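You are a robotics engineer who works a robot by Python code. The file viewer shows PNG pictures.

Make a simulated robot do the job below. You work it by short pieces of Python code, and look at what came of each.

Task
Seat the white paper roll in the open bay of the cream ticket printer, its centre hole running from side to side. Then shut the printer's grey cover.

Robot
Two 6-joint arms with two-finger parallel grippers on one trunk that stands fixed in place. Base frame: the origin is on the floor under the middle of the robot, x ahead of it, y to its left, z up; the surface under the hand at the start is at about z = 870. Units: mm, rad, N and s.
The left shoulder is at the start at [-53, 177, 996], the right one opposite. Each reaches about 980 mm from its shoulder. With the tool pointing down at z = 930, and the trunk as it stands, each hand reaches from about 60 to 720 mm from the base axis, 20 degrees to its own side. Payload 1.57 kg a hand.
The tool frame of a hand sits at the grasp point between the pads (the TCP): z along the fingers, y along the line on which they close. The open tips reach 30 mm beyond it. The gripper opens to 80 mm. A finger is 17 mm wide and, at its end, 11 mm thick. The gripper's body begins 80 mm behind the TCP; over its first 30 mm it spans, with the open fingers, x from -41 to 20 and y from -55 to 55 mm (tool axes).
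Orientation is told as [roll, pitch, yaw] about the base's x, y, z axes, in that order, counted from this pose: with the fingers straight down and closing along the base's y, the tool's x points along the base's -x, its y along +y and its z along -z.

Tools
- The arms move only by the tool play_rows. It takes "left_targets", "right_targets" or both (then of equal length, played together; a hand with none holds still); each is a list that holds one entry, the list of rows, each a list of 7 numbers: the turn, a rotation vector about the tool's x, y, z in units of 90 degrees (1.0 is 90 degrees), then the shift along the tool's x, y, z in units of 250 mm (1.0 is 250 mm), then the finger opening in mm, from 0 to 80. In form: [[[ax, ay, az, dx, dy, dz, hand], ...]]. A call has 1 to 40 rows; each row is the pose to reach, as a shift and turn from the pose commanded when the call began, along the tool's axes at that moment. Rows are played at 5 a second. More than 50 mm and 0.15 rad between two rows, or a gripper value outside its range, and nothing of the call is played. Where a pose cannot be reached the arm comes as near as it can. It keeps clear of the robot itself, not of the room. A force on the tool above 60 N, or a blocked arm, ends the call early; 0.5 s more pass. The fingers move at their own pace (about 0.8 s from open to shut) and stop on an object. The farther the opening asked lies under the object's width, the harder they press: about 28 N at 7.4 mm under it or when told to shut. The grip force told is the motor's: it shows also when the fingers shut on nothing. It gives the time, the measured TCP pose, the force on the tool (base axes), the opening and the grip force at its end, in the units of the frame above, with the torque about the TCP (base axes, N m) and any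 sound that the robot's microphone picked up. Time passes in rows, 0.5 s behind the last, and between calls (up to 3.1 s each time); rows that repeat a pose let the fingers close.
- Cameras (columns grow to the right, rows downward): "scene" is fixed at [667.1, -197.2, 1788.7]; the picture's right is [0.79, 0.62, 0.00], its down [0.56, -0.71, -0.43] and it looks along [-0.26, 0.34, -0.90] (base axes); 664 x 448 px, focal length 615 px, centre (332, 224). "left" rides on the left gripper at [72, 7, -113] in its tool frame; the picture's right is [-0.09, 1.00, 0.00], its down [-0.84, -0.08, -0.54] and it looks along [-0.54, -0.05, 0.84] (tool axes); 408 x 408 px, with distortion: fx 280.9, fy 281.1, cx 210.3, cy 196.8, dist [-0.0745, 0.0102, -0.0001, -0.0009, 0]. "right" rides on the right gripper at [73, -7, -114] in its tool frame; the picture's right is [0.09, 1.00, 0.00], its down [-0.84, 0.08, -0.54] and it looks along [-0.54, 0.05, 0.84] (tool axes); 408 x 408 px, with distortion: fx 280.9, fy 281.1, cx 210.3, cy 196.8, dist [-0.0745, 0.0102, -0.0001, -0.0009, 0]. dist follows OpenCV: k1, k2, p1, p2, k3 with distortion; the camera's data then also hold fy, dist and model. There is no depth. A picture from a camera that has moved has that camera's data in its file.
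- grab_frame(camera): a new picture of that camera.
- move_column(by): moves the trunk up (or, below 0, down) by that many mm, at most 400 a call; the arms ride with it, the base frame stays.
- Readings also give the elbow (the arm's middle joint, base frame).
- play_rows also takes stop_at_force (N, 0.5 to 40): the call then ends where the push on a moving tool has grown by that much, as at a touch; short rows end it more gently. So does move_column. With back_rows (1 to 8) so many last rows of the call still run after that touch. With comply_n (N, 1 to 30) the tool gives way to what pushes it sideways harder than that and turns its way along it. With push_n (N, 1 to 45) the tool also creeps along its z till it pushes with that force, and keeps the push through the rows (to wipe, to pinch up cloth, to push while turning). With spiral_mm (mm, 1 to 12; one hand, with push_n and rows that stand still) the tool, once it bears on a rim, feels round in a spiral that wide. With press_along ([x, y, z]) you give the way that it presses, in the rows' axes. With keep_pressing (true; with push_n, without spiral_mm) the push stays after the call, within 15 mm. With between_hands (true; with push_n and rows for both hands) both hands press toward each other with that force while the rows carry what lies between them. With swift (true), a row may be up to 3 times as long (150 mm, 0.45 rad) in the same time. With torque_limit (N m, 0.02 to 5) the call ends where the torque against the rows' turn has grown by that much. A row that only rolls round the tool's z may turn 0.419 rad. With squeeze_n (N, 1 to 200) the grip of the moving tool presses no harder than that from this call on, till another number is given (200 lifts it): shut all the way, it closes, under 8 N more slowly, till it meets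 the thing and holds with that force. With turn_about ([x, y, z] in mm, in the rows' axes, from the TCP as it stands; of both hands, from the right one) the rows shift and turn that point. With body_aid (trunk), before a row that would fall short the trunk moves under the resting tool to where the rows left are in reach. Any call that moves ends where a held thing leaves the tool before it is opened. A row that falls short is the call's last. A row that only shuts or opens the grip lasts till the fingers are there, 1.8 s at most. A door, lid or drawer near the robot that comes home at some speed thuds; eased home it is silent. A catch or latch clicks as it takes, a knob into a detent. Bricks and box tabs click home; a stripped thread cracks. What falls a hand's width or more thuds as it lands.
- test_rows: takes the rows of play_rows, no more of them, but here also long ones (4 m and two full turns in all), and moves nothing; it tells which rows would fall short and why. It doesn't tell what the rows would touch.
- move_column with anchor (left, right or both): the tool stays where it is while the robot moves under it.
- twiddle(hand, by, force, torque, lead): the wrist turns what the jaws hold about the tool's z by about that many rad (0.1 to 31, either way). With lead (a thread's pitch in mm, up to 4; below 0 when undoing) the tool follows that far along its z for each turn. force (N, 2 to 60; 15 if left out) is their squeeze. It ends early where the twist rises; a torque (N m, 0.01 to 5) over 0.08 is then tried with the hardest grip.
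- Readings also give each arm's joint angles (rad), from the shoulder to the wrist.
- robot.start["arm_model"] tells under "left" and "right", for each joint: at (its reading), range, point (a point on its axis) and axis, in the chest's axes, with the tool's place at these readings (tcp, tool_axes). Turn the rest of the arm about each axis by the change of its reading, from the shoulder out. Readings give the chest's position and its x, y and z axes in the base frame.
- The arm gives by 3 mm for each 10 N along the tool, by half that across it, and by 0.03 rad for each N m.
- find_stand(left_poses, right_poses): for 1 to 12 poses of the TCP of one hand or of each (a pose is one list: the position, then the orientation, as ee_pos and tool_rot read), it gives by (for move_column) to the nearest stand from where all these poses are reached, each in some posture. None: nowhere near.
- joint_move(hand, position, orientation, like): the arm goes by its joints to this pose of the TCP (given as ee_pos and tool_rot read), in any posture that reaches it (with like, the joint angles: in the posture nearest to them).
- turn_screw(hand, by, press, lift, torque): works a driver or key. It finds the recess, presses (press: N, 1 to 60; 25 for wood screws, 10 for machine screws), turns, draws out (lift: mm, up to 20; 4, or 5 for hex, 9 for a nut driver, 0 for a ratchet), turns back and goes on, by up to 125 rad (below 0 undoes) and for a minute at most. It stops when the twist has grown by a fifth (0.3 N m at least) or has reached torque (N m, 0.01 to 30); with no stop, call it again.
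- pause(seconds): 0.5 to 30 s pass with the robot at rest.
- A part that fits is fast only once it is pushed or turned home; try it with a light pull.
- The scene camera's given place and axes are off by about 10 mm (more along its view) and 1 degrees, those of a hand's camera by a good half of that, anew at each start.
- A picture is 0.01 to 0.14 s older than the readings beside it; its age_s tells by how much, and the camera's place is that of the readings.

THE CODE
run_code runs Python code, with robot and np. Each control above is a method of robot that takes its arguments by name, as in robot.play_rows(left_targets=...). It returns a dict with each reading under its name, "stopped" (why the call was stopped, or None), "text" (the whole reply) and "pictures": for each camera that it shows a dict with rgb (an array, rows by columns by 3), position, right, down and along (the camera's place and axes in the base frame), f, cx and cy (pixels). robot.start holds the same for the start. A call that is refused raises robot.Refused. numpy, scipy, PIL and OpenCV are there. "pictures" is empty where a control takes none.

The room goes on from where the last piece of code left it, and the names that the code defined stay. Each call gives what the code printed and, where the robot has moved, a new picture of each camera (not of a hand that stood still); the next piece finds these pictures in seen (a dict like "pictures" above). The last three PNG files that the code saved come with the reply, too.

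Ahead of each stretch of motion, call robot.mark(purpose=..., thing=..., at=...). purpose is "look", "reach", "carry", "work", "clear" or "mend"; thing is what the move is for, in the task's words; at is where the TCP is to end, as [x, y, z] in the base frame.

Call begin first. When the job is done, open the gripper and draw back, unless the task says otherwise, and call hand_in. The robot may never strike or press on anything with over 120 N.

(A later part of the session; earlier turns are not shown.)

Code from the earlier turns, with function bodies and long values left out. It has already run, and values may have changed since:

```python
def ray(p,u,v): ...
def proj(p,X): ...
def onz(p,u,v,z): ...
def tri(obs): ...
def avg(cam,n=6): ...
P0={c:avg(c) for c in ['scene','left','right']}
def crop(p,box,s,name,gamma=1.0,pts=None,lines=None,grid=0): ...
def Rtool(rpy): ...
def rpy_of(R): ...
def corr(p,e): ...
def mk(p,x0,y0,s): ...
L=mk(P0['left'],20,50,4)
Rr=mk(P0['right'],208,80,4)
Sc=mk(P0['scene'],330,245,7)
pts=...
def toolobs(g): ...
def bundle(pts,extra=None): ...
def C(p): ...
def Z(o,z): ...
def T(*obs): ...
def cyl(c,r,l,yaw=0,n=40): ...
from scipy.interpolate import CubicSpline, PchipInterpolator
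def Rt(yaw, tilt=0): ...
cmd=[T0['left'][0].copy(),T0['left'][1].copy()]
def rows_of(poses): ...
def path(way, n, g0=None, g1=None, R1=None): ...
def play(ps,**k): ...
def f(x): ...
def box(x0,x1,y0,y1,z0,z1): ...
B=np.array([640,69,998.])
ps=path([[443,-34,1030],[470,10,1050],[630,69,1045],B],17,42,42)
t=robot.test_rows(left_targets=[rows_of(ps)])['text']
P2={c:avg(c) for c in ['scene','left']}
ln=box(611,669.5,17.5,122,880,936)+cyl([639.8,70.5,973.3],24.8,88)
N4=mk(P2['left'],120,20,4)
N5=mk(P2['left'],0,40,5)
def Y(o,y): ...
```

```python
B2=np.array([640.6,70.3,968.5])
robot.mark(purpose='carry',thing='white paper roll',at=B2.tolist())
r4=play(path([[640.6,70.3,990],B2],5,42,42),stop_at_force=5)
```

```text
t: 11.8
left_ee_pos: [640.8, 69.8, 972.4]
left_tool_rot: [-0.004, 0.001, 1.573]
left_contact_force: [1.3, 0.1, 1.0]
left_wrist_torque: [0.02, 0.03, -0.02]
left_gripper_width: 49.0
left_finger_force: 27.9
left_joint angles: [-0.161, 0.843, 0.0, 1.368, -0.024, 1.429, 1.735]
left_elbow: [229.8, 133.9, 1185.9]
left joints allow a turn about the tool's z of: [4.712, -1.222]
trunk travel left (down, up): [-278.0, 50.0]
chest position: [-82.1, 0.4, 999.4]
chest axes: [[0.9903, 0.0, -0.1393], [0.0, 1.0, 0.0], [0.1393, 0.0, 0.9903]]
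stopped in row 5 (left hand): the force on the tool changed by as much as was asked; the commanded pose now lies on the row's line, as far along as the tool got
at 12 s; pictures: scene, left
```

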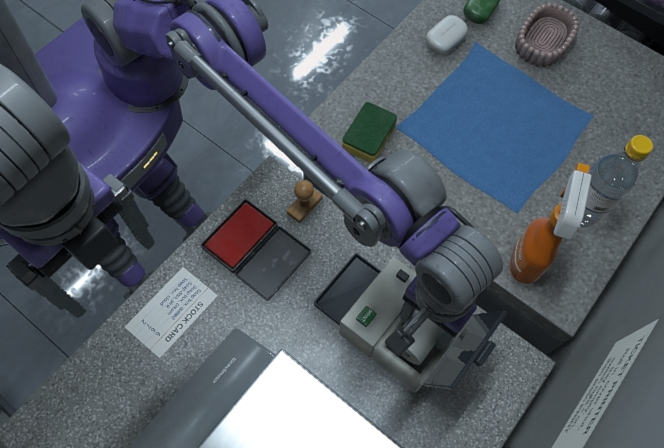

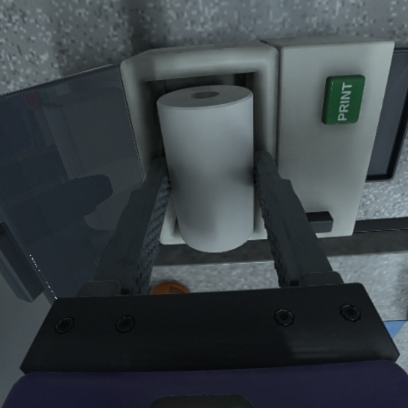

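```python
P3={c:avg(c) for c in ['scene','left','right']}
for c in P3: P3[c]['cam']=c
ln=box(612.3,668.7,18.7,123,880,936)+box(538.3,598,7.4,135.8,935.9,936)
crop(C(P3['left']),(0,0,408,320),3,'a.png',0.6,lines=ln)
crop(C(P3['left']),(110,20,408,270),4,'b.png',0.6)
crop(C(P3['right']),(260,150,380,310),7,'c.png',0.6)
```

```text
at 12 s; pictures: a.png, b.png, c.png
```

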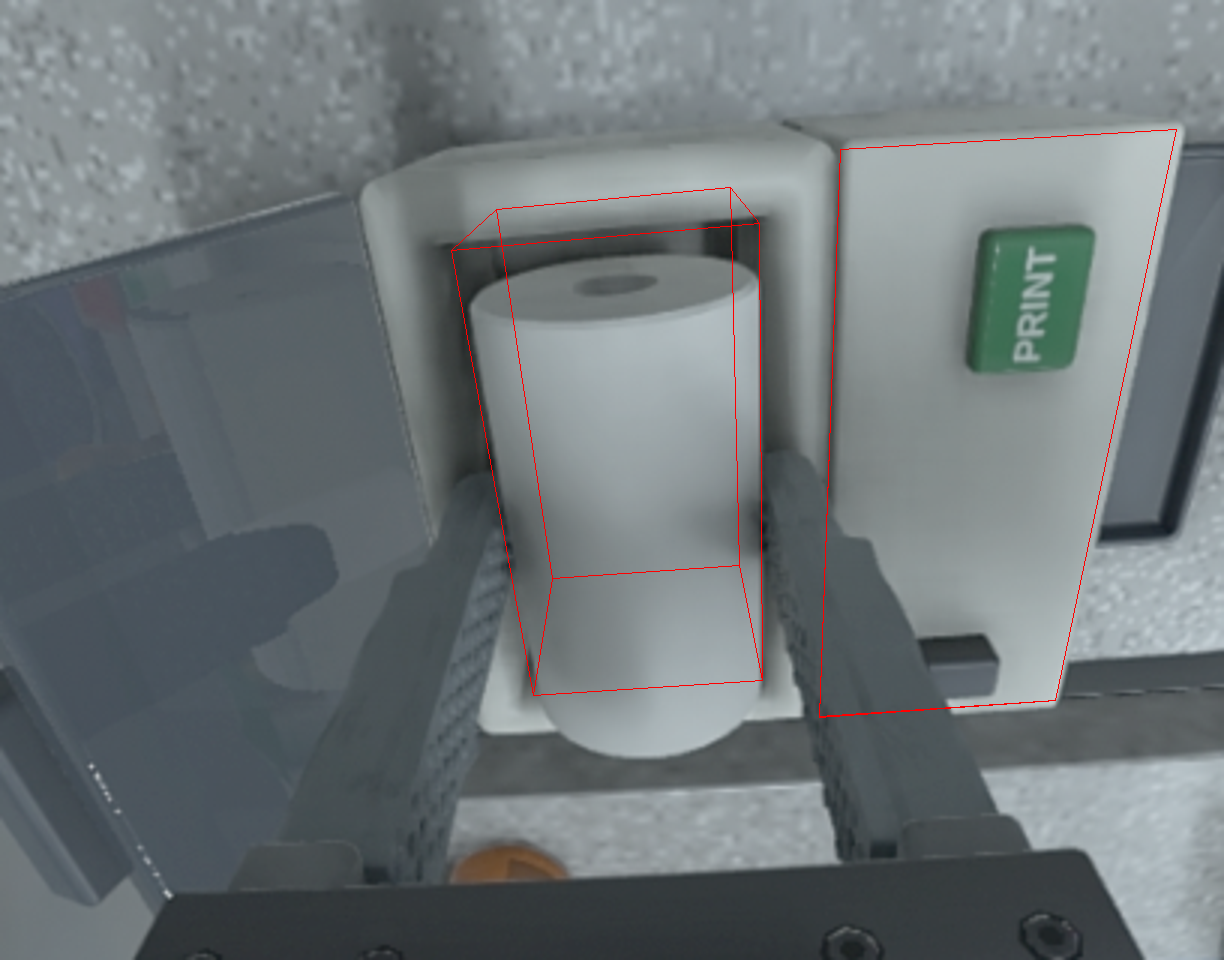

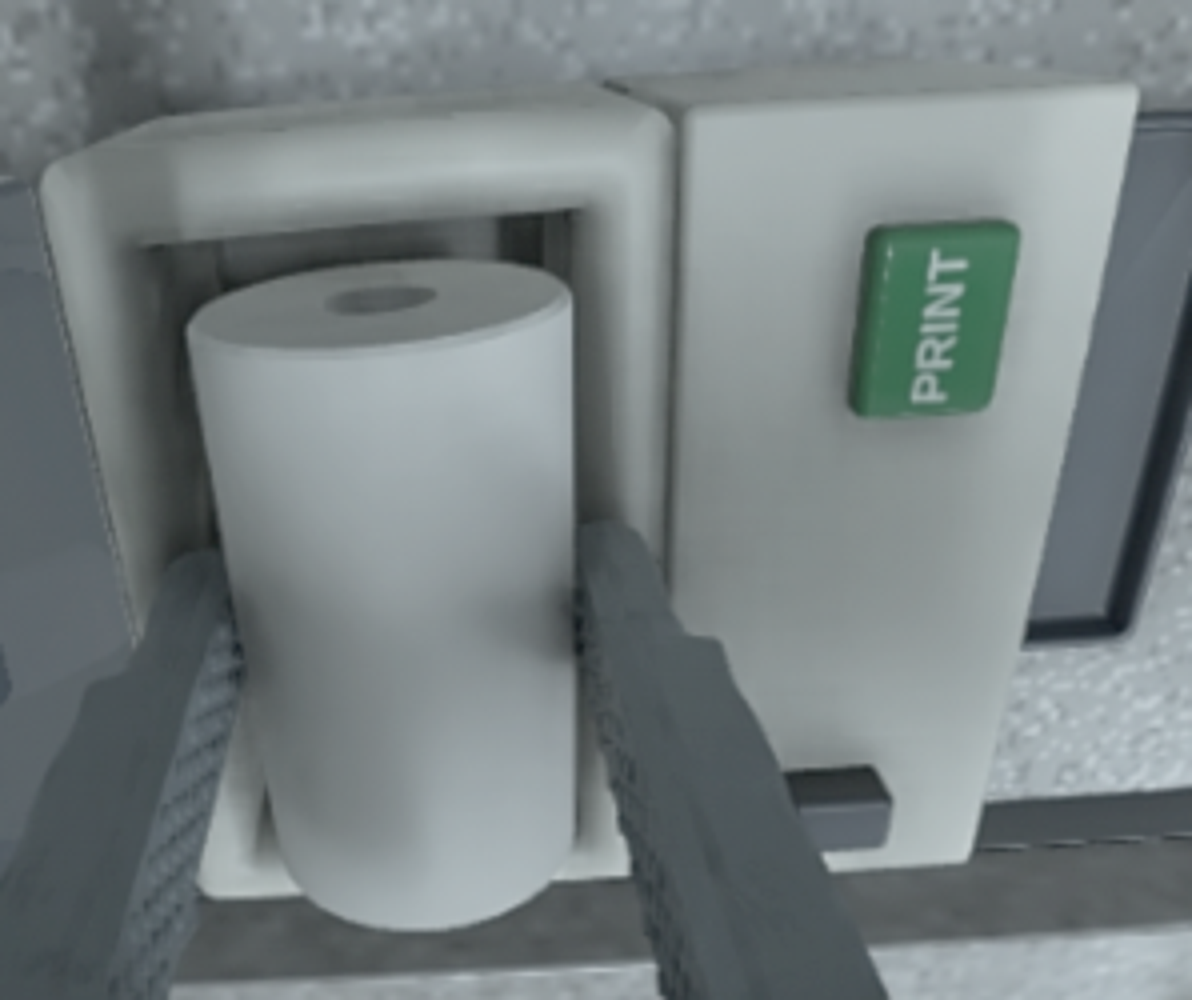

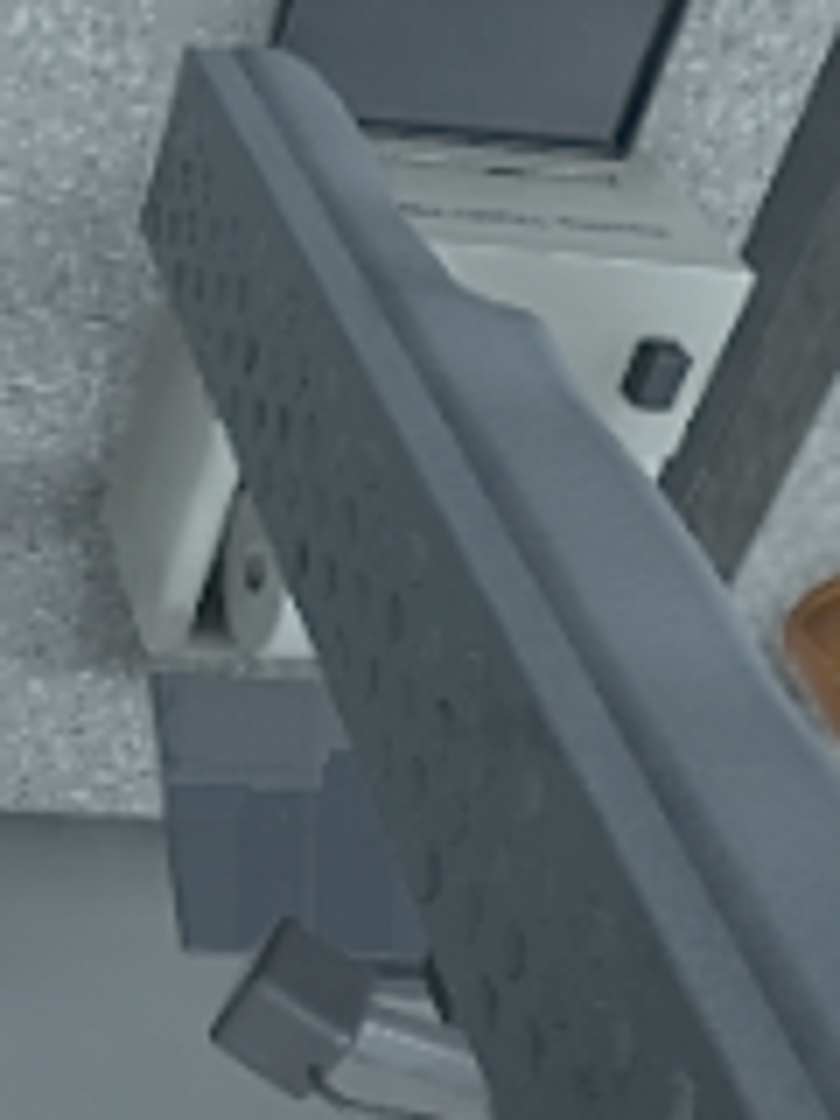

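```python
cmd[1]=Rt(90)
robot.mark(purpose='clear',thing='white paper roll',at=cmd[0].tolist())
p=cmd[0].copy()
r5=play([(p,cmd[1],48),(p+[0,0,.5],cmd[1],52),(p+[0,0,1.5],cmd[1],55)])
```

```text
t: 13.0
left_ee_pos: [640.2, 69.5, 974.6]
left_tool_rot: [-0.003, 0.001, 1.573]
left_contact_force: [0.1, 0.3, -0.2]
left_wrist_torque: [0.01, 0.02, 0.02]
left_gripper_width: 55.6
left_finger_force: 0.1
left_joint angles: [-0.161, 0.845, 0.0, 1.361, -0.024, 1.431, 1.735]
left_elbow: [229.8, 133.9, 1185.9]
left joints allow a turn about the tool's z of: [4.712, -1.222]
trunk travel left (down, up): [-278.0, 50.0]
chest position: [-82.2, 0.4, 999.5]
chest axes: [[0.9903, 0.0, -0.1391], [0.0, 1.0, 0.0], [0.1391, 0.0, 0.9903]]
at 13 s; pictures: scene, left
```

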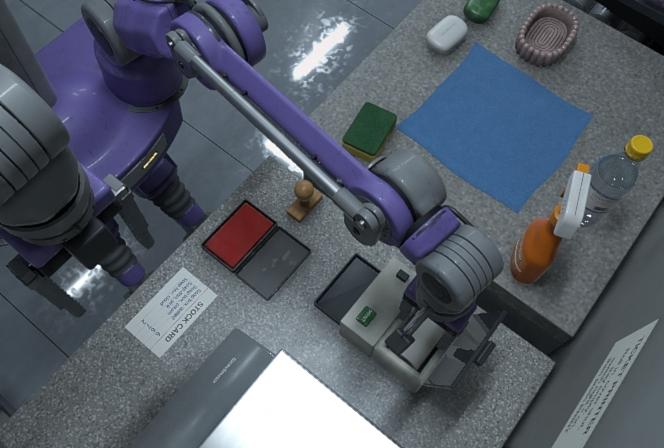

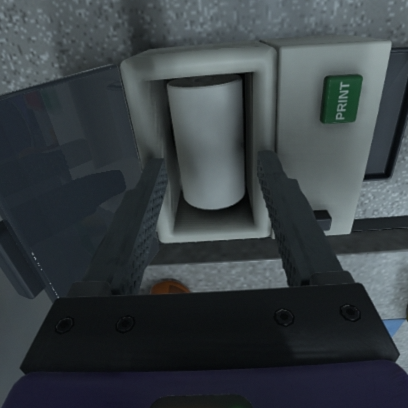

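```python
P4={c:avg(c) for c in ['scene','left']}
for c in P4: P4[c]['cam']=c
O4=mk(P3['left'],110,20,4)
pts['top front -y'].append(O4(1138,86)); pts['top front +y'].append(O4(968,862)); pts['seam -y'].append(O4(683,110)); pts['tray front +y'].append(O4(1130,637)); pts['rear +y'].append(O4(200,898))
pts['btn']=[N4(903,202),O4(1019,220)]
E,W,s=bundle(pts)
O3=mk(P3['left'],0,0,3)
print('tab',T(N5(290,1112),O3(92,905),Sc(1135,673)))
for q in [(85,826),(145,832),(170,762),(195,775)]: print('tab -y',Y(N5(*q),53.5))
for q in [(228,1100),(290,1112),(345,1070)]: print('tab +y',Y(N5(*q),88.5))
print([Z(N5(*q),1020) for q in [(5,330),(410,1205),(445,1205),(310,920)]])
print([Z(O3(*q),939) for q in [(340,193),(358,205),(432,540)]])
H=np.array([683.,939.5])
def cov(th,r,h):
    t=np.radians(th); return H+r*np.array([-np.cos(t),np.sin(t)])+h*np.array([np.sin(t),np.cos(t)])
def cbox(th,r0,r1,h0,h1,y0,y1):
    return [np.array([[cov(th,a,c)[0],b,cov(th,a,c)[1]] for a,b,c in l]) for l in box(r0,r1,y0,y1,h0,h1)]
ln=cbox(109,0,85,0,4,7.5,134.5)+cbox(109,80,92,4,12,53.5,88.5)
crop(C(P4['left']),(0,0,408,320),3,'a.png',0.6,lines=cyl([640,69.5,905.5],24.8,88)+ln)
crop(C(P2['left']),(0,40,200,300),5,'b.png',0.6,lines=ln)
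crop(C(P0['scene']),(400,290,520,410),8,'c.png',0.6,lines=ln)
```

```text
rms 0.8827862390112597 max 4.205827808039942
{'scene': array([ -1.25,   1.77, -12.33,  -0.37,   0.75,  -0.88]), 'left': array([  0.74,   5.57, -12.21,   0.92,   0.01,  -0.35]), 'right': array([-1.85,  0.08,  8.72,  0.04,  0.43,  0.01])} [  7.7  30.  -67.4  18.5 -87.2  18.   32.8   8.1]
top front +y [539.4 135.8 937.9]
top front -y [537.8   7.5 936.5]
top mid +y [598.  134.6 938.6]
black btn [568.  117.  945.3]
tray front +y [478.3 126.3 876.9]
tray front -y [478.6  17.1 873.6]
pad corner +y [418.3  85.9 871.1]
pad corner -y [418.2 -23.2 870.9]
pad lid -y [349.3 -22.8 869.5]
red1 [342.9 -18.9 878. ]
red2 [343.4  82.  879.1]
red3 [280.4  80.9 879.4]
red4 [281.2 -19.2 880.6]
spot [380.3  12.8 869.3]
card1 [350.3 -65.6 866.6]
card2 [ 350.8 -192.7  870.4]
card3 [275.4 -66.1 869. ]
cover tip +y [ 712.8  133.7 1019.3]
cover tip -y [ 714.3    6.8 1017.2]
stamp [372.1 111.9 882.5]
cloth1 [385.1 366.  872.2]
cloth2 [646.  360.4 863.9]
scale corner [506.7 -81.6 968.3]
seam -y [597.7   7.1 935.2]
rear +y [683.9 134.1 936.6]
btn [560.8  20.  955.9]
tab (array([ 719.1,   87.4, 1023.5]), [0.9, 0.4, 1.1])
tab -y [ 725.1   53.5 1023.3]
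tab -y [ 718.1   53.5 1025.1]
tab -y [ 723.    53.5 1012.6]
tab -y [ 718.7   53.5 1015.5]
tab +y [ 727.2   88.5 1021.4]
tab +y [ 719.2   88.5 1023.6]
tab +y [ 715.9   88.5 1017.7]
[array([ 714.4,   11.7, 1020. ]), array([ 714.2,  106.4, 1020. ]), array([ 710.2,  106.6, 1020. ]), array([ 710.5,   67.5, 1020. ])]
[array([685.7,   6.9, 939. ]), array([683. ,   9.2, 939. ]), array([683.5,  76.6, 939. ])]
at 13 s; pictures: a.png, b.png, c.png
```

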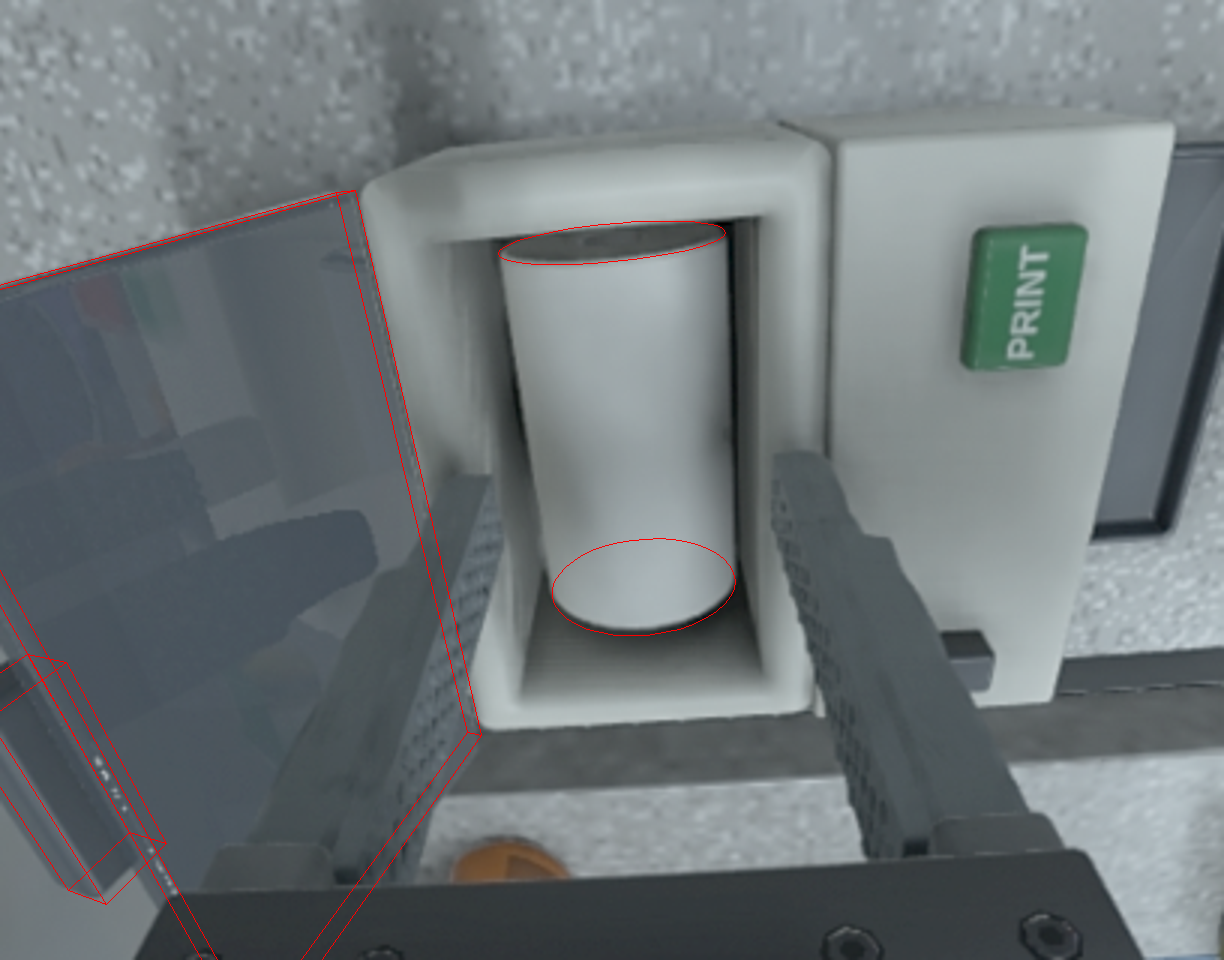

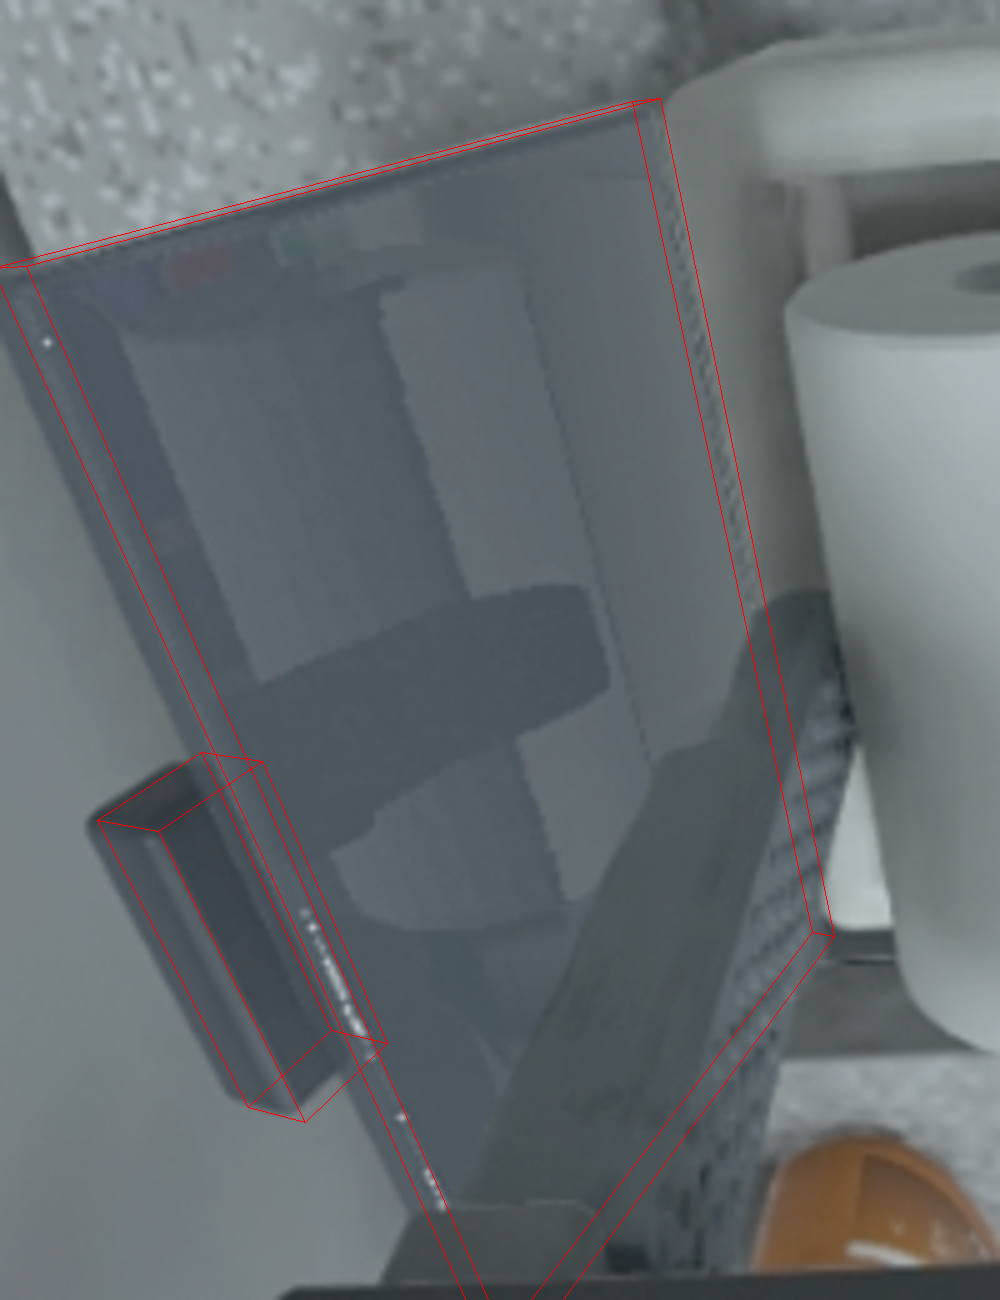

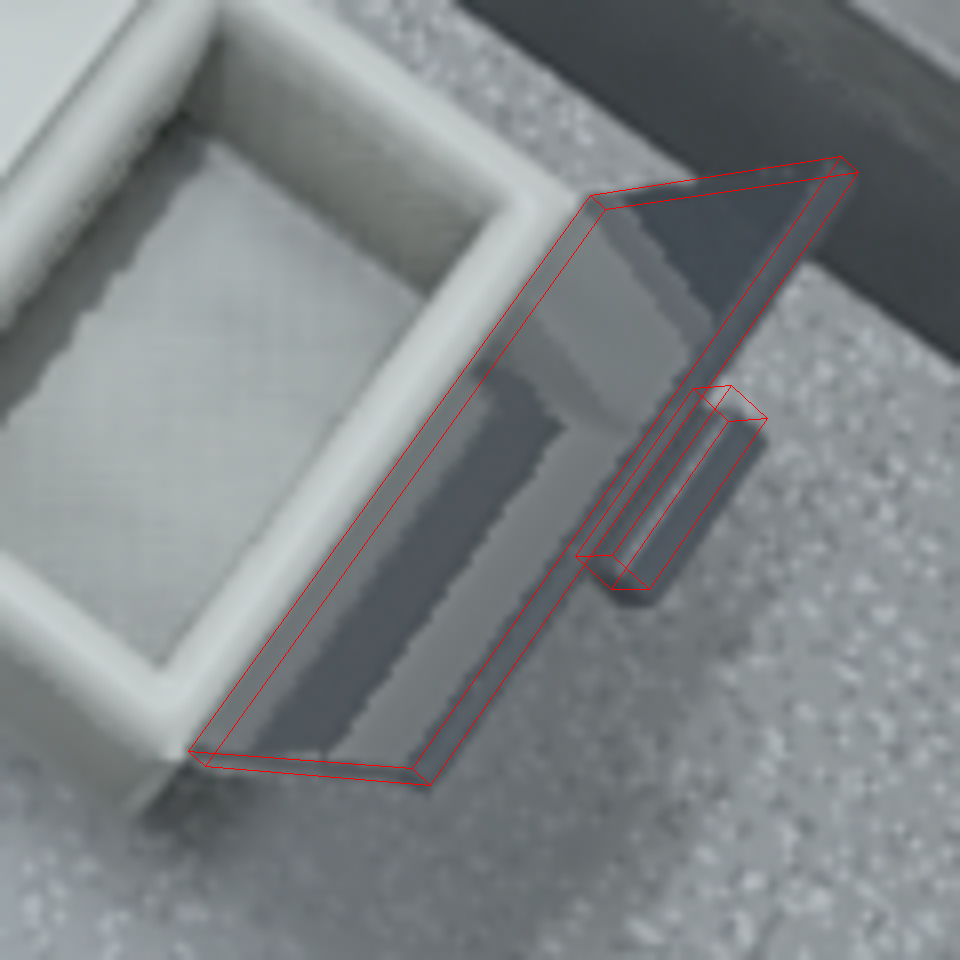

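```python
H=np.array([683.,939.])
def outline(th):
    c=[(0,0),(85,0),(85,4),(92,4),(92,12.5),(79,12.5),(79,4),(0,4)]
    return np.concatenate([np.linspace(cov(th,*a),cov(th,*b),60) for a,b in zip(c[:-1],c[1:])])
def axes(phi):
    t=np.radians(phi); return np.array([np.sin(t),-np.cos(t)]),np.array([np.cos(t),np.sin(t)])
def clear(p,phi,w,th):
    z,n=axes(phi); o=outline(th)-p; a=o@z; b=o@n; out=[]
    for sg in (1,-1):
        d=[np.hypot(np.maximum(a-tip,0),np.maximum(np.maximum(w/2-sg*b,sg*b-w/2-tk),0)).min() for tip,tk in ((31,12),(5,19))]
        out.append(round(min(d),1))
    return out
wp=np.array([[cmd[0][0],cmd[0][2],0,55],[643,1015,5,52],[659,1050,14,48],[683,1059,20,45],[700,1048,21,44],[706,1028,21,44]])
d=np.r_[0,np.cumsum(np.hypot(*np.diff(wp[:,:2],axis=0).T))]; sp=CubicSpline(d/d[-1],wp,bc_type='natural')
t=np.arange(1,13)/12; tr=sp(t*t*(3-2*t))
for x,z,phi,w in tr: print(round(x),round(z),round(phi),round(w),clear(np.array([x,z]),phi,w,110))
toposes=lambda tr:[(np.array([x,70.,z]),Rt(90,phi),w) for x,z,phi,w in tr]
psA=toposes(tr)
def cage(th,phi,w,depth):
    z,n=axes(phi); tab=np.array([cov(th,r,h) for r in (79,92) for h in (4,12.5)])
    p=((tab@n).max()-w/2)*n+(tab.mean(0)@z+depth-30)*z
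    return [*p,phi,w]
ths=[109,104,98,91,84,77,70,64,59,56,55]
trB=np.array([cage(th,np.interp(th,[55,110],[9,21]),np.interp(th,[55,84,110],[26,29,42]),np.interp(th,[55,90,110],[17,17,13])) for th in ths])
for th,(x,z,phi,w) in zip(ths,trB): print(th,round(x),round(z),round(phi),round(w),clear(np.array([x,z]),phi,w,th))
print(robot.test_rows(left_targets=[rows_of(psA+toposes(trB))])['text'])
```

```text
641 977 0 55 [np.float64(4.9), np.float64(69.8)]
641 985 1 54 [np.float64(7.6), np.float64(70.2)]
641 997 2 53 [np.float64(11.5), np.float64(72.0)]
643 1012 4 52 [np.float64(15.4), np.float64(73.9)]
646 1029 8 51 [np.float64(17.8), np.float64(73.2)]
655 1045 12 49 [np.float64(15.7), np.float64(67.1)]
669 1057 17 47 [np.float64(14.8), np.float64(53.1)]
686 1058 20 45 [np.float64(12.9), np.float64(34.8)]
699 1050 21 44 [np.float64(8.5), np.float64(19.3)]
704 1039 21 44 [np.float64(7.5), np.float64(10.7)]
706 1031 21 44 [np.float64(6.2), np.float64(6.5)]
706 1028 21 44 [np.float64(5.6), np.float64(5.1)]
109 700 1028 21 42 [np.float64(0.0), np.float64(8.9)]
104 695 1031 20 39 [np.float64(0.0), np.float64(9.8)]
98 688 1033 18 36 [np.float64(0.0), np.float64(10.7)]
91 679 1034 17 32 [np.float64(0.0), np.float64(11.5)]
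84 670 1035 15 29 [np.float64(0.0), np.float64(12.3)]
77 659 1034 14 28 [np.float64(0.0), np.float64(15.4)]
70 650 1033 12 28 [np.float64(0.0), np.float64(14.4)]
64 643 1031 11 27 [np.float64(0.0), np.float64(13.3)]
59 637 1028 10 26 [np.float64(0.0), np.float64(12.6)]
56 634 1026 9 26 [np.float64(0.0), np.float64(12.2)]
55 632 1026 9 26 [np.float64(0.0), np.float64(12.1)]
every row is in reach
at 13 s; pictures: scene
```

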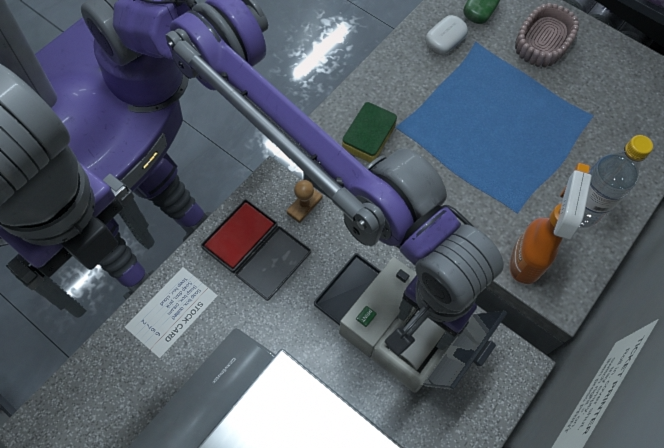

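```python
robot.mark(purpose='reach',thing="printer's grey cover",at=psA[-1][0].tolist())
r6=play(psA)
p=r6['pictures']['left'];p['cam']='left'
covl=lambda th:cbox(th,0,85,0,4,7.5,134.5)+cbox(th,79,92,4,12.5,53,87.5)
crop(C(p),(0,0,408,320),3,'a.png',0.6,lines=covl(110))
```

```text
t: 15.7
left_ee_pos: [705.7, 69.8, 1029.0]
left_tool_rot: [-0.37, -0.003, 1.573]
left_contact_force: [0.7, -0.1, -0.2]
left_wrist_torque: [-0.02, 0.01, 0.0]
left_gripper_width: 43.4
left_finger_force: 0.1
left_joint angles: [-0.166, 0.785, 0.0, 1.292, -0.096, 1.07, 1.763]
left_elbow: [217.4, 137.2, 1206.1]
left joints allow a turn about the tool's z of: [4.712, -1.222]
trunk travel left (down, up): [-278.0, 50.0]
chest position: [-82.1, 0.4, 999.5]
chest axes: [[0.9903, 0.0, -0.1392], [0.0, 1.0, 0.0], [0.1392, 0.0, 0.9903]]
Traceback (most recent call last):
  File "code21", line 4, in <module>
    p=r6['pictures']['left'];p['cam']='left'
      ~~~~~~~~~~~~~~^^^^^^^^
KeyError: 'left'
at 16 s; pictures: scene, left
```

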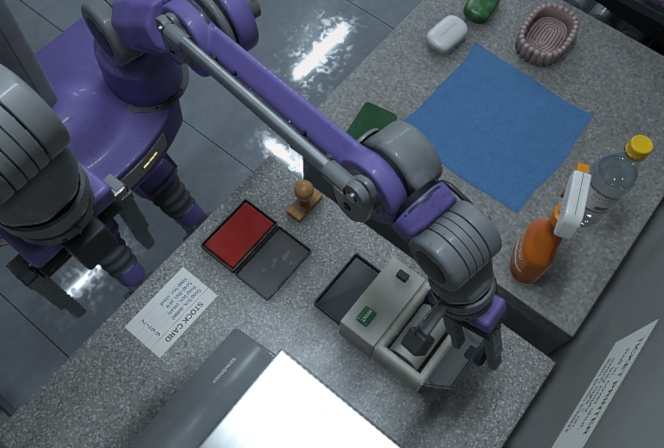

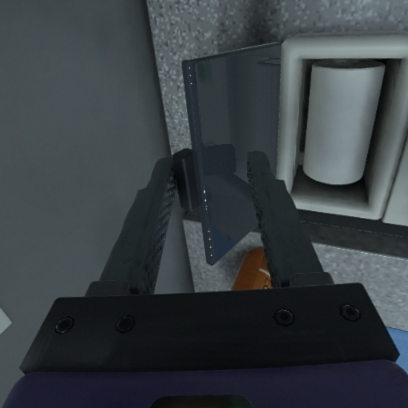

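```python
covl=lambda th:cbox(th,0,85,0,4,7.5,134.5)+cbox(th,79,92,4,12.5,53,87.5)
P5=avg('left',3);P5['cam']='left'
crop(C(P5),(60,0,408,320),3,'a.png',0.6,lines=covl(110))
psB=toposes(trB)
robot.mark(purpose='work',thing="printer's grey cover",at=psB[-1][0].tolist())
r7=play(psB,stop_at_force=12)
P6=avg('left',4);P6['cam']='left'
crop(C(P6),(0,0,408,320),3,'b.png',0.6,lines=covl(55))
```

```text
t: 19.3
left_ee_pos: [631.9, 70.8, 1027.5]
left_tool_rot: [-0.158, 0.0, 1.57]
left_contact_force: [0.2, -0.2, 0.7]
left_wrist_torque: [0.02, -0.01, 0.02]
left_gripper_width: 25.6
left_finger_force: 0.0
left_joint angles: [-0.171, 0.653, 0.0, 1.367, -0.052, 1.279, 1.749]
left_elbow: [187.1, 138.9, 1236.2]
left joints allow a turn about the tool's z of: [4.712, -1.222]
trunk travel left (down, up): [-278.0, 50.0]
chest position: [-82.1, 0.4, 999.5]
chest axes: [[0.9903, 0.0, -0.1392], [0.0, 1.0, 0.0], [0.1392, 0.0, 0.9903]]
at 19 s; pictures: scene, left, a.png, b.png
```

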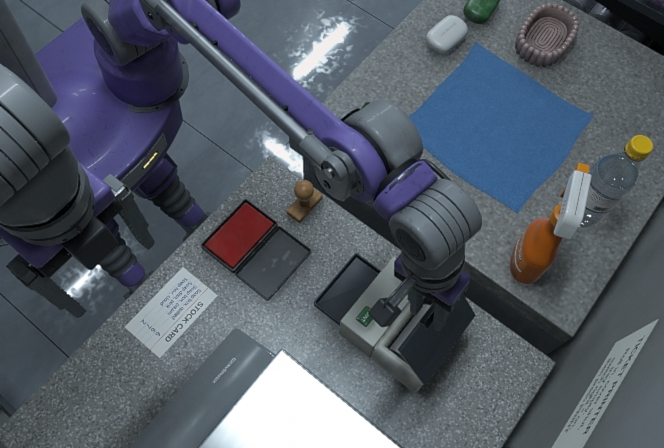

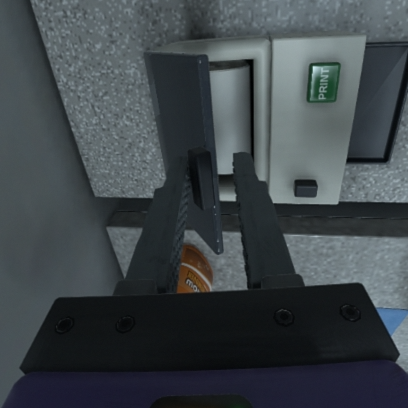

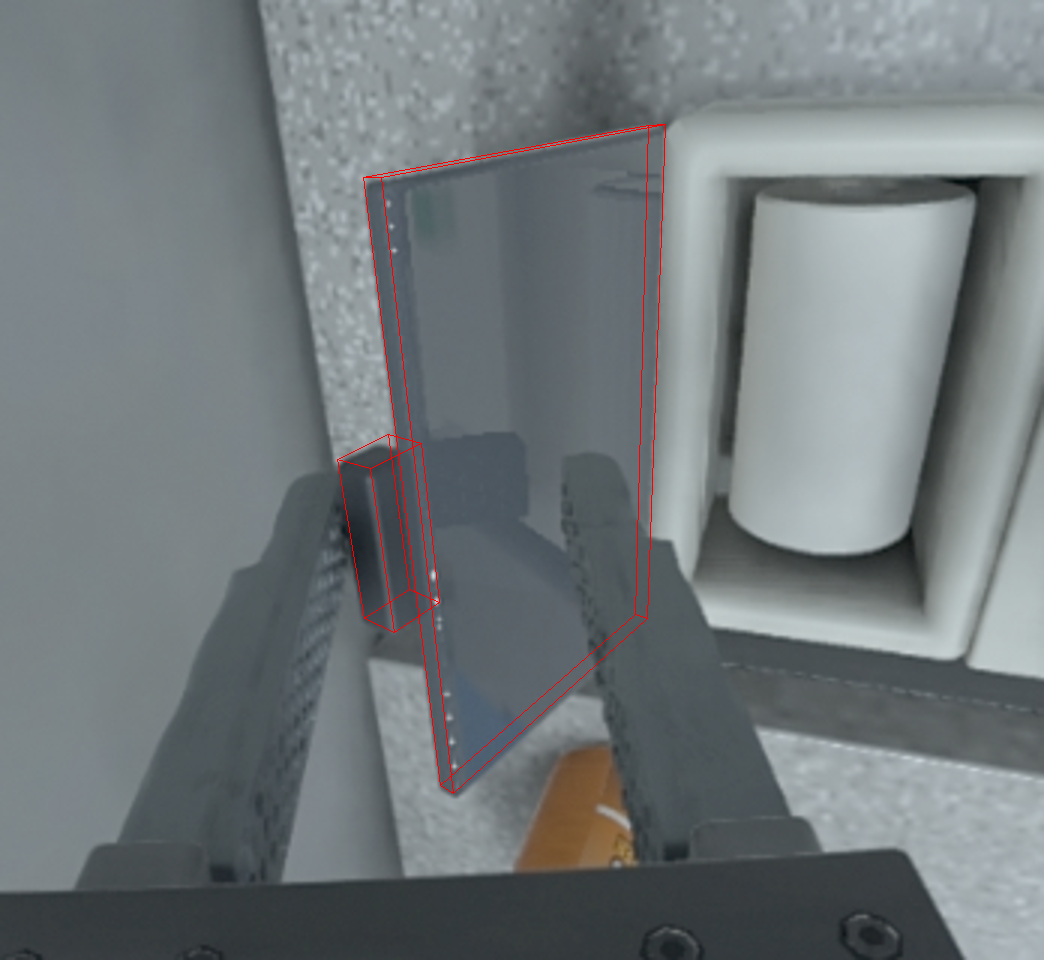

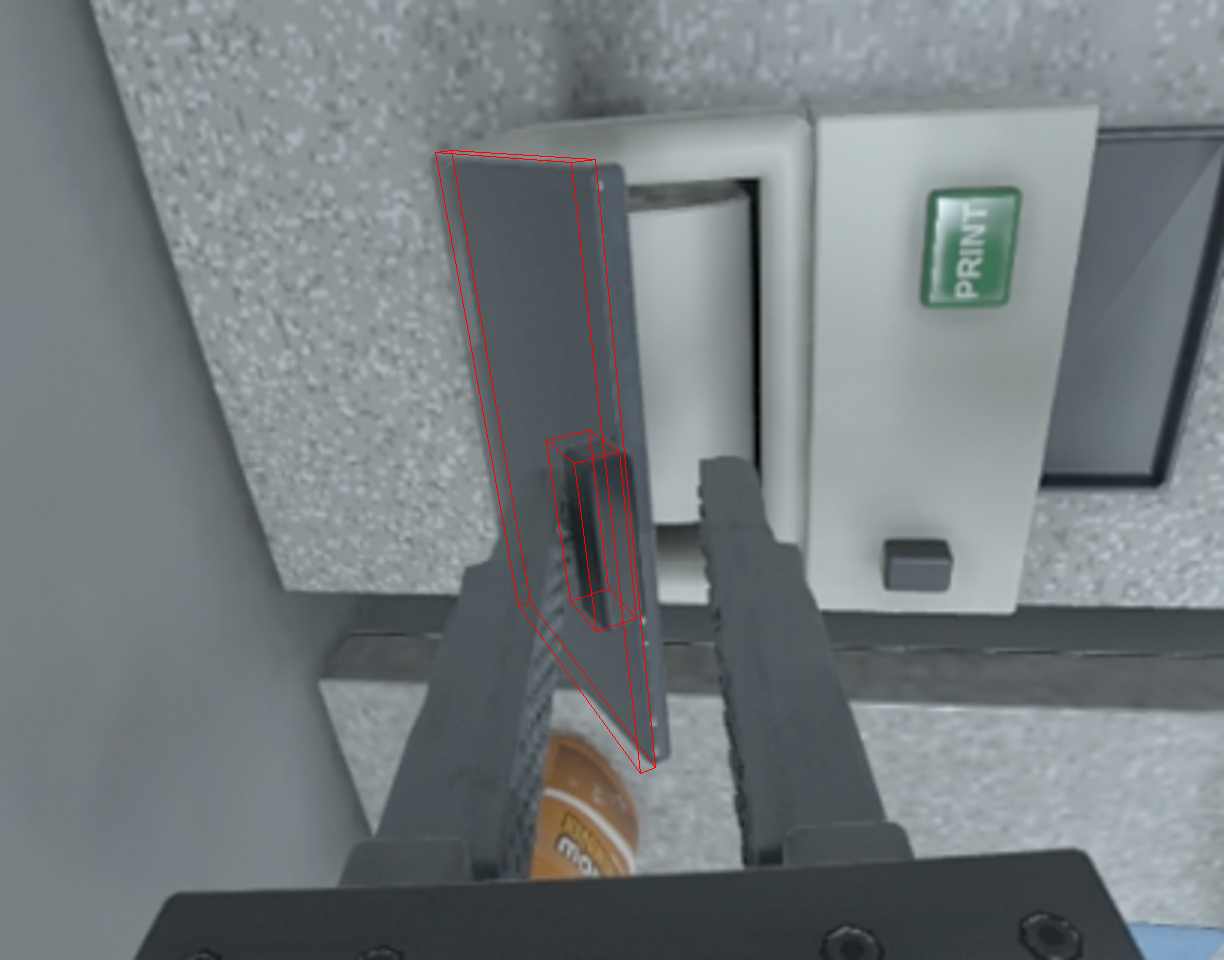

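```python
def tipat(th,r,h,phi,w):
    z,n=axes(phi); return [*(cov(th,r,h)-30*z-w/2*n),phi,w]
ths=[49,44,38,31,24,17,11,6,3,1,-0.5,-2]
trC=np.array([tipat(th,np.interp(th,[25,52],[72.5,68.8]),np.interp(th,[25,52],[5,10]),np.interp(th,[10,52],[0,9]),26) for th in ths])
print(trC.round(1))
psC=toposes(trC)
robot.mark(purpose='work',thing="printer's grey cover",at=psC[-1][0].tolist())
r8=play(psC,stop_at_force=9)
P7={c:avg(c,4) for c in ['scene','left','right']}
for c in P7: P7[c]['cam']=c
crop(C(P7['left']),(0,0,408,320),3,'a.png',0.6,lines=covl(0))
crop(C(P7['scene']),(330,250,500,410),6,'b.png',0.6)
crop(C(P7['right']),(260,150,380,310),6,'c.png',0.6)
```

```text
[[ 627.5 1025.2    8.4   26. ]
 [ 621.9 1021.8    7.3   26. ]
 [ 615.8 1016.9    6.    26. ]
 [ 609.4 1010.     4.5   26. ]
 [ 604.2 1002.3    3.    26. ]
 [ 601.3  994.6    1.5   26. ]
 [ 599.7  987.7    0.2   26. ]
 [ 598.4  981.6    0.    26. ]
 [ 597.9  977.8    0.    26. ]
 [ 597.6  975.3    0.    26. ]
 [ 597.5  973.4    0.    26. ]
 [ 597.4  971.5    0.    26. ]]
t: 22.9
left_ee_pos: [596.6, 71.3, 980.5]
left_tool_rot: [-0.005, -0.002, 1.571]
left_contact_force: [0.0, -0.1, 0.3]
left_wrist_torque: [-0.01, 0.0, 0.02]
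left_gripper_width: 25.7
left_finger_force: 0.4
left_joint angles: [-0.171, 0.642, 0.0, 1.515, -0.026, 1.428, 1.744]
left_elbow: [186.9, 144.4, 1241.0]
left joints allow a turn about the tool's z of: [4.712, -1.222]
trunk travel left (down, up): [-278.0, 50.0]
chest position: [-82.3, 0.4, 999.4]
chest axes: [[0.9903, 0.0, -0.1391], [0.0, 1.0, 0.0], [0.1391, 0.0, 0.9903]]
heard: click
stopped in row 11 (left hand): the force on the tool changed by as much as was asked; the commanded pose now lies on the row's line, as far along as the tool got
at 23 s; pictures: scene, left, a.png, b.png, c.png
```

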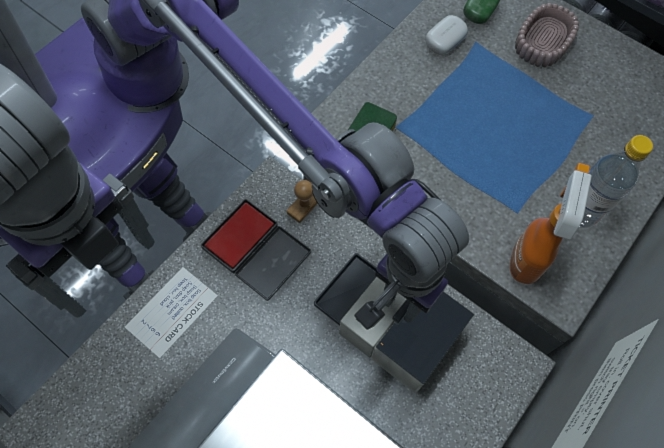

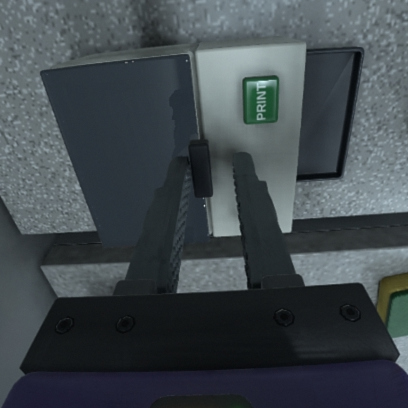

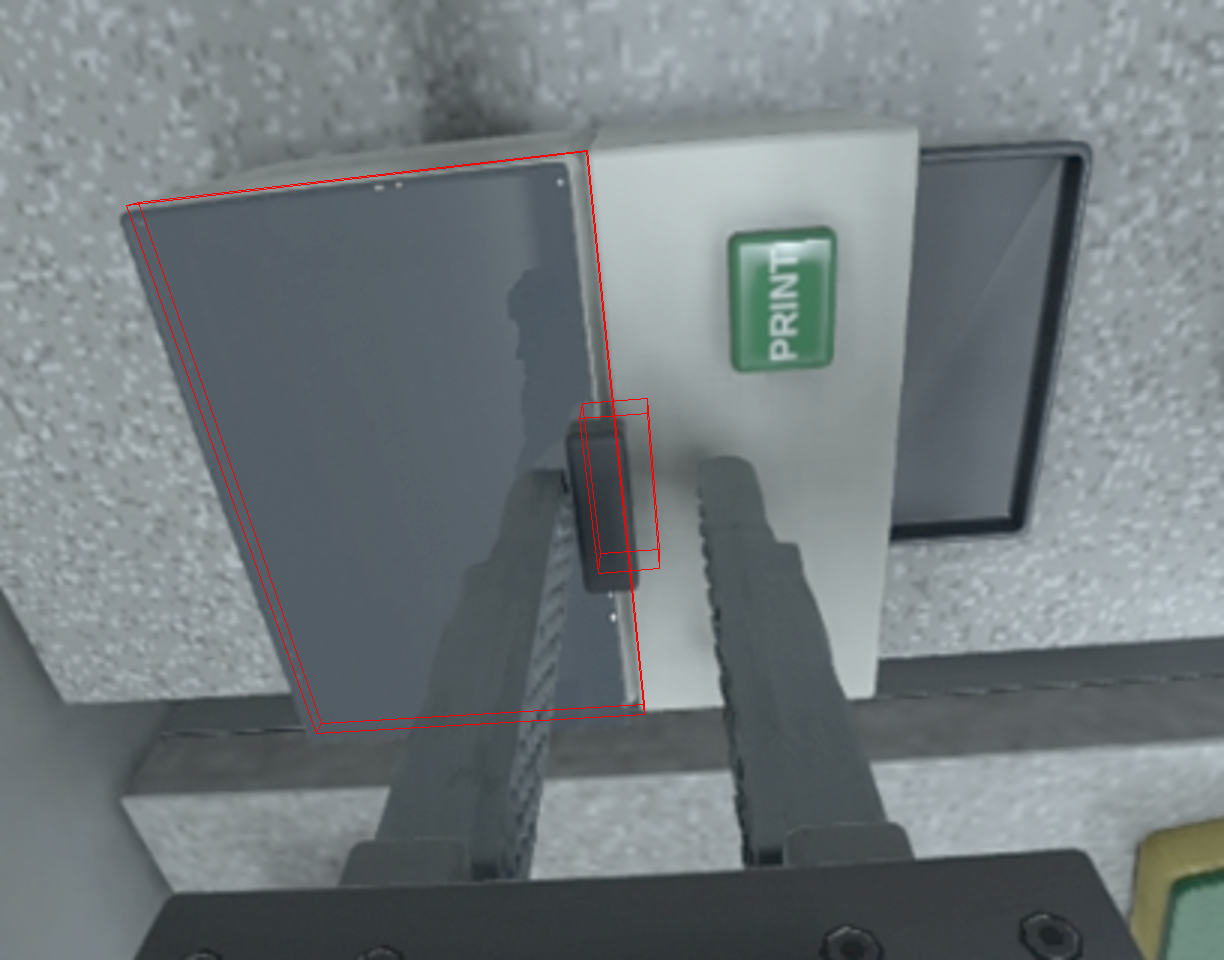

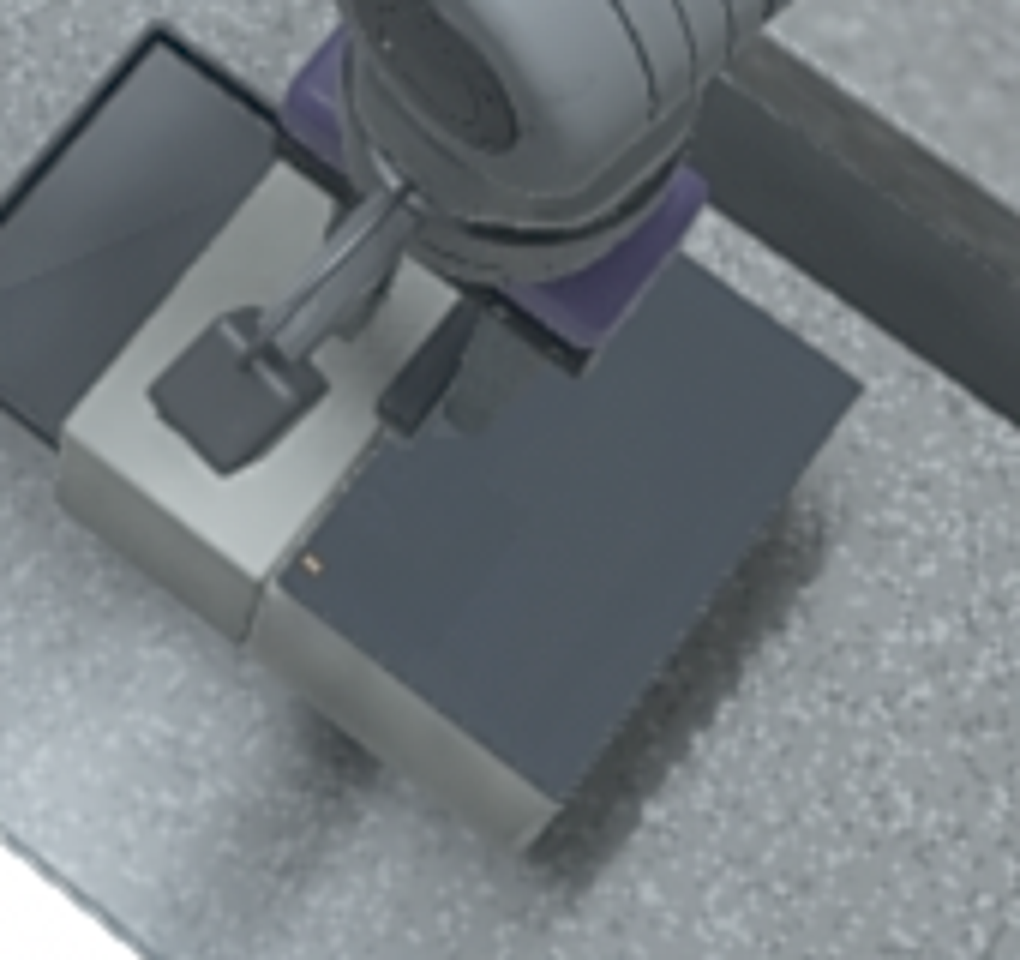

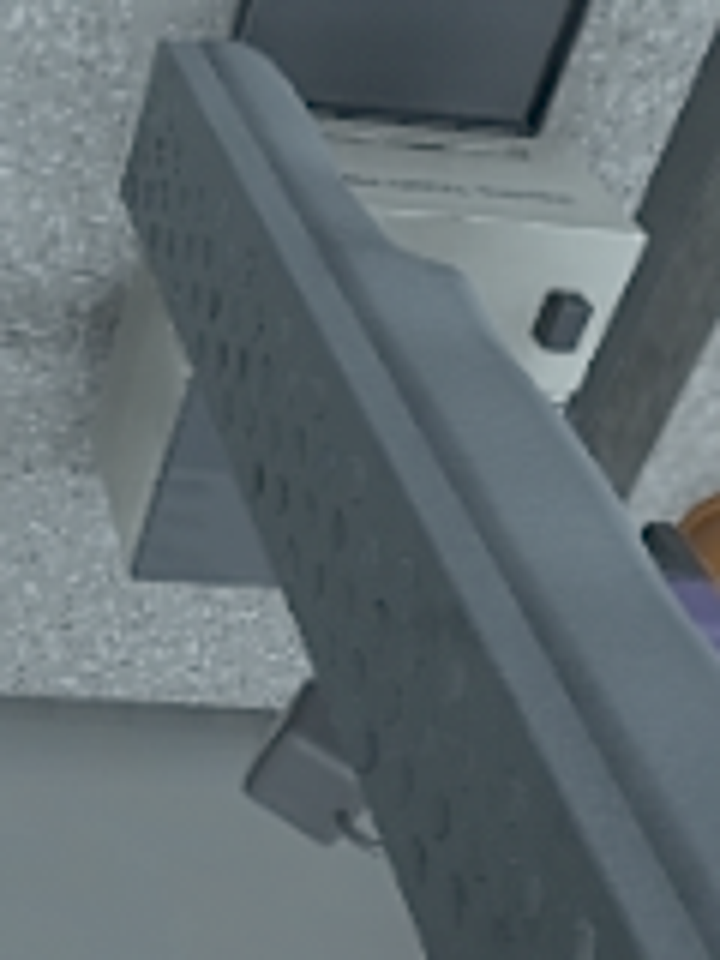

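```python
U=np.array([535,95,1110.])
ps=path([cmd[0]+[0,0,80],U],9,26,80,Rt(90))
robot.mark(purpose='clear',thing="printer's grey cover",at=U.tolist())
r9=play(ps)
P8={c:avg(c,4) for c in ['scene','left','right']}
for c in P8: P8[c]['cam']=c
crop(C(P8['left']),(0,0,250,220),4,'a.png',0.6)
crop(C(P8['scene']),(330,250,500,410),6,'b.png',0.6)
crop(C(P8['right']),(265,180,325,260),12,'c.png',0.6)
A3=mk(P7['left'],0,0,3);A6=mk(P7['scene'],330,250,6);AR=mk(P7['right'],260,150,6)
print('front',T(A3(570,162),A6(277,577),AR(194,372)),'rear',T(A3(119,216),A6(560,803),AR(131,579)))
```

```text
t: 25.1
left_ee_pos: [535.1, 94.9, 1110.1]
left_tool_rot: [0.006, -0.001, 1.573]
left_contact_force: [1.0, 0.0, 0.2]
left_wrist_torque: [-0.01, -0.02, -0.02]
left_gripper_width: 78.0
left_finger_force: 0.1
left_joint angles: [-0.152, 0.433, 0.0, 1.243, -0.021, 1.438, 1.724]
left_elbow: [131.9, 159.9, 1283.2]
left joints allow a turn about the tool's z of: [4.712, -1.222]
trunk travel left (down, up): [-278.0, 50.0]
chest position: [-82.1, 0.3, 999.5]
chest axes: [[0.9903, 0.0, -0.1393], [0.0, 1.0, 0.0001], [0.1393, -0.0001, 0.9903]]
front (array([600.9,   9. , 938.6]), [0.5, 0.5, 0.1]) rear (array([683.2,   7.5, 944.2]), [1.7, 1.4, 0.4])
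at 25 s; pictures: scene, left, a.png, b.png, c.png
```

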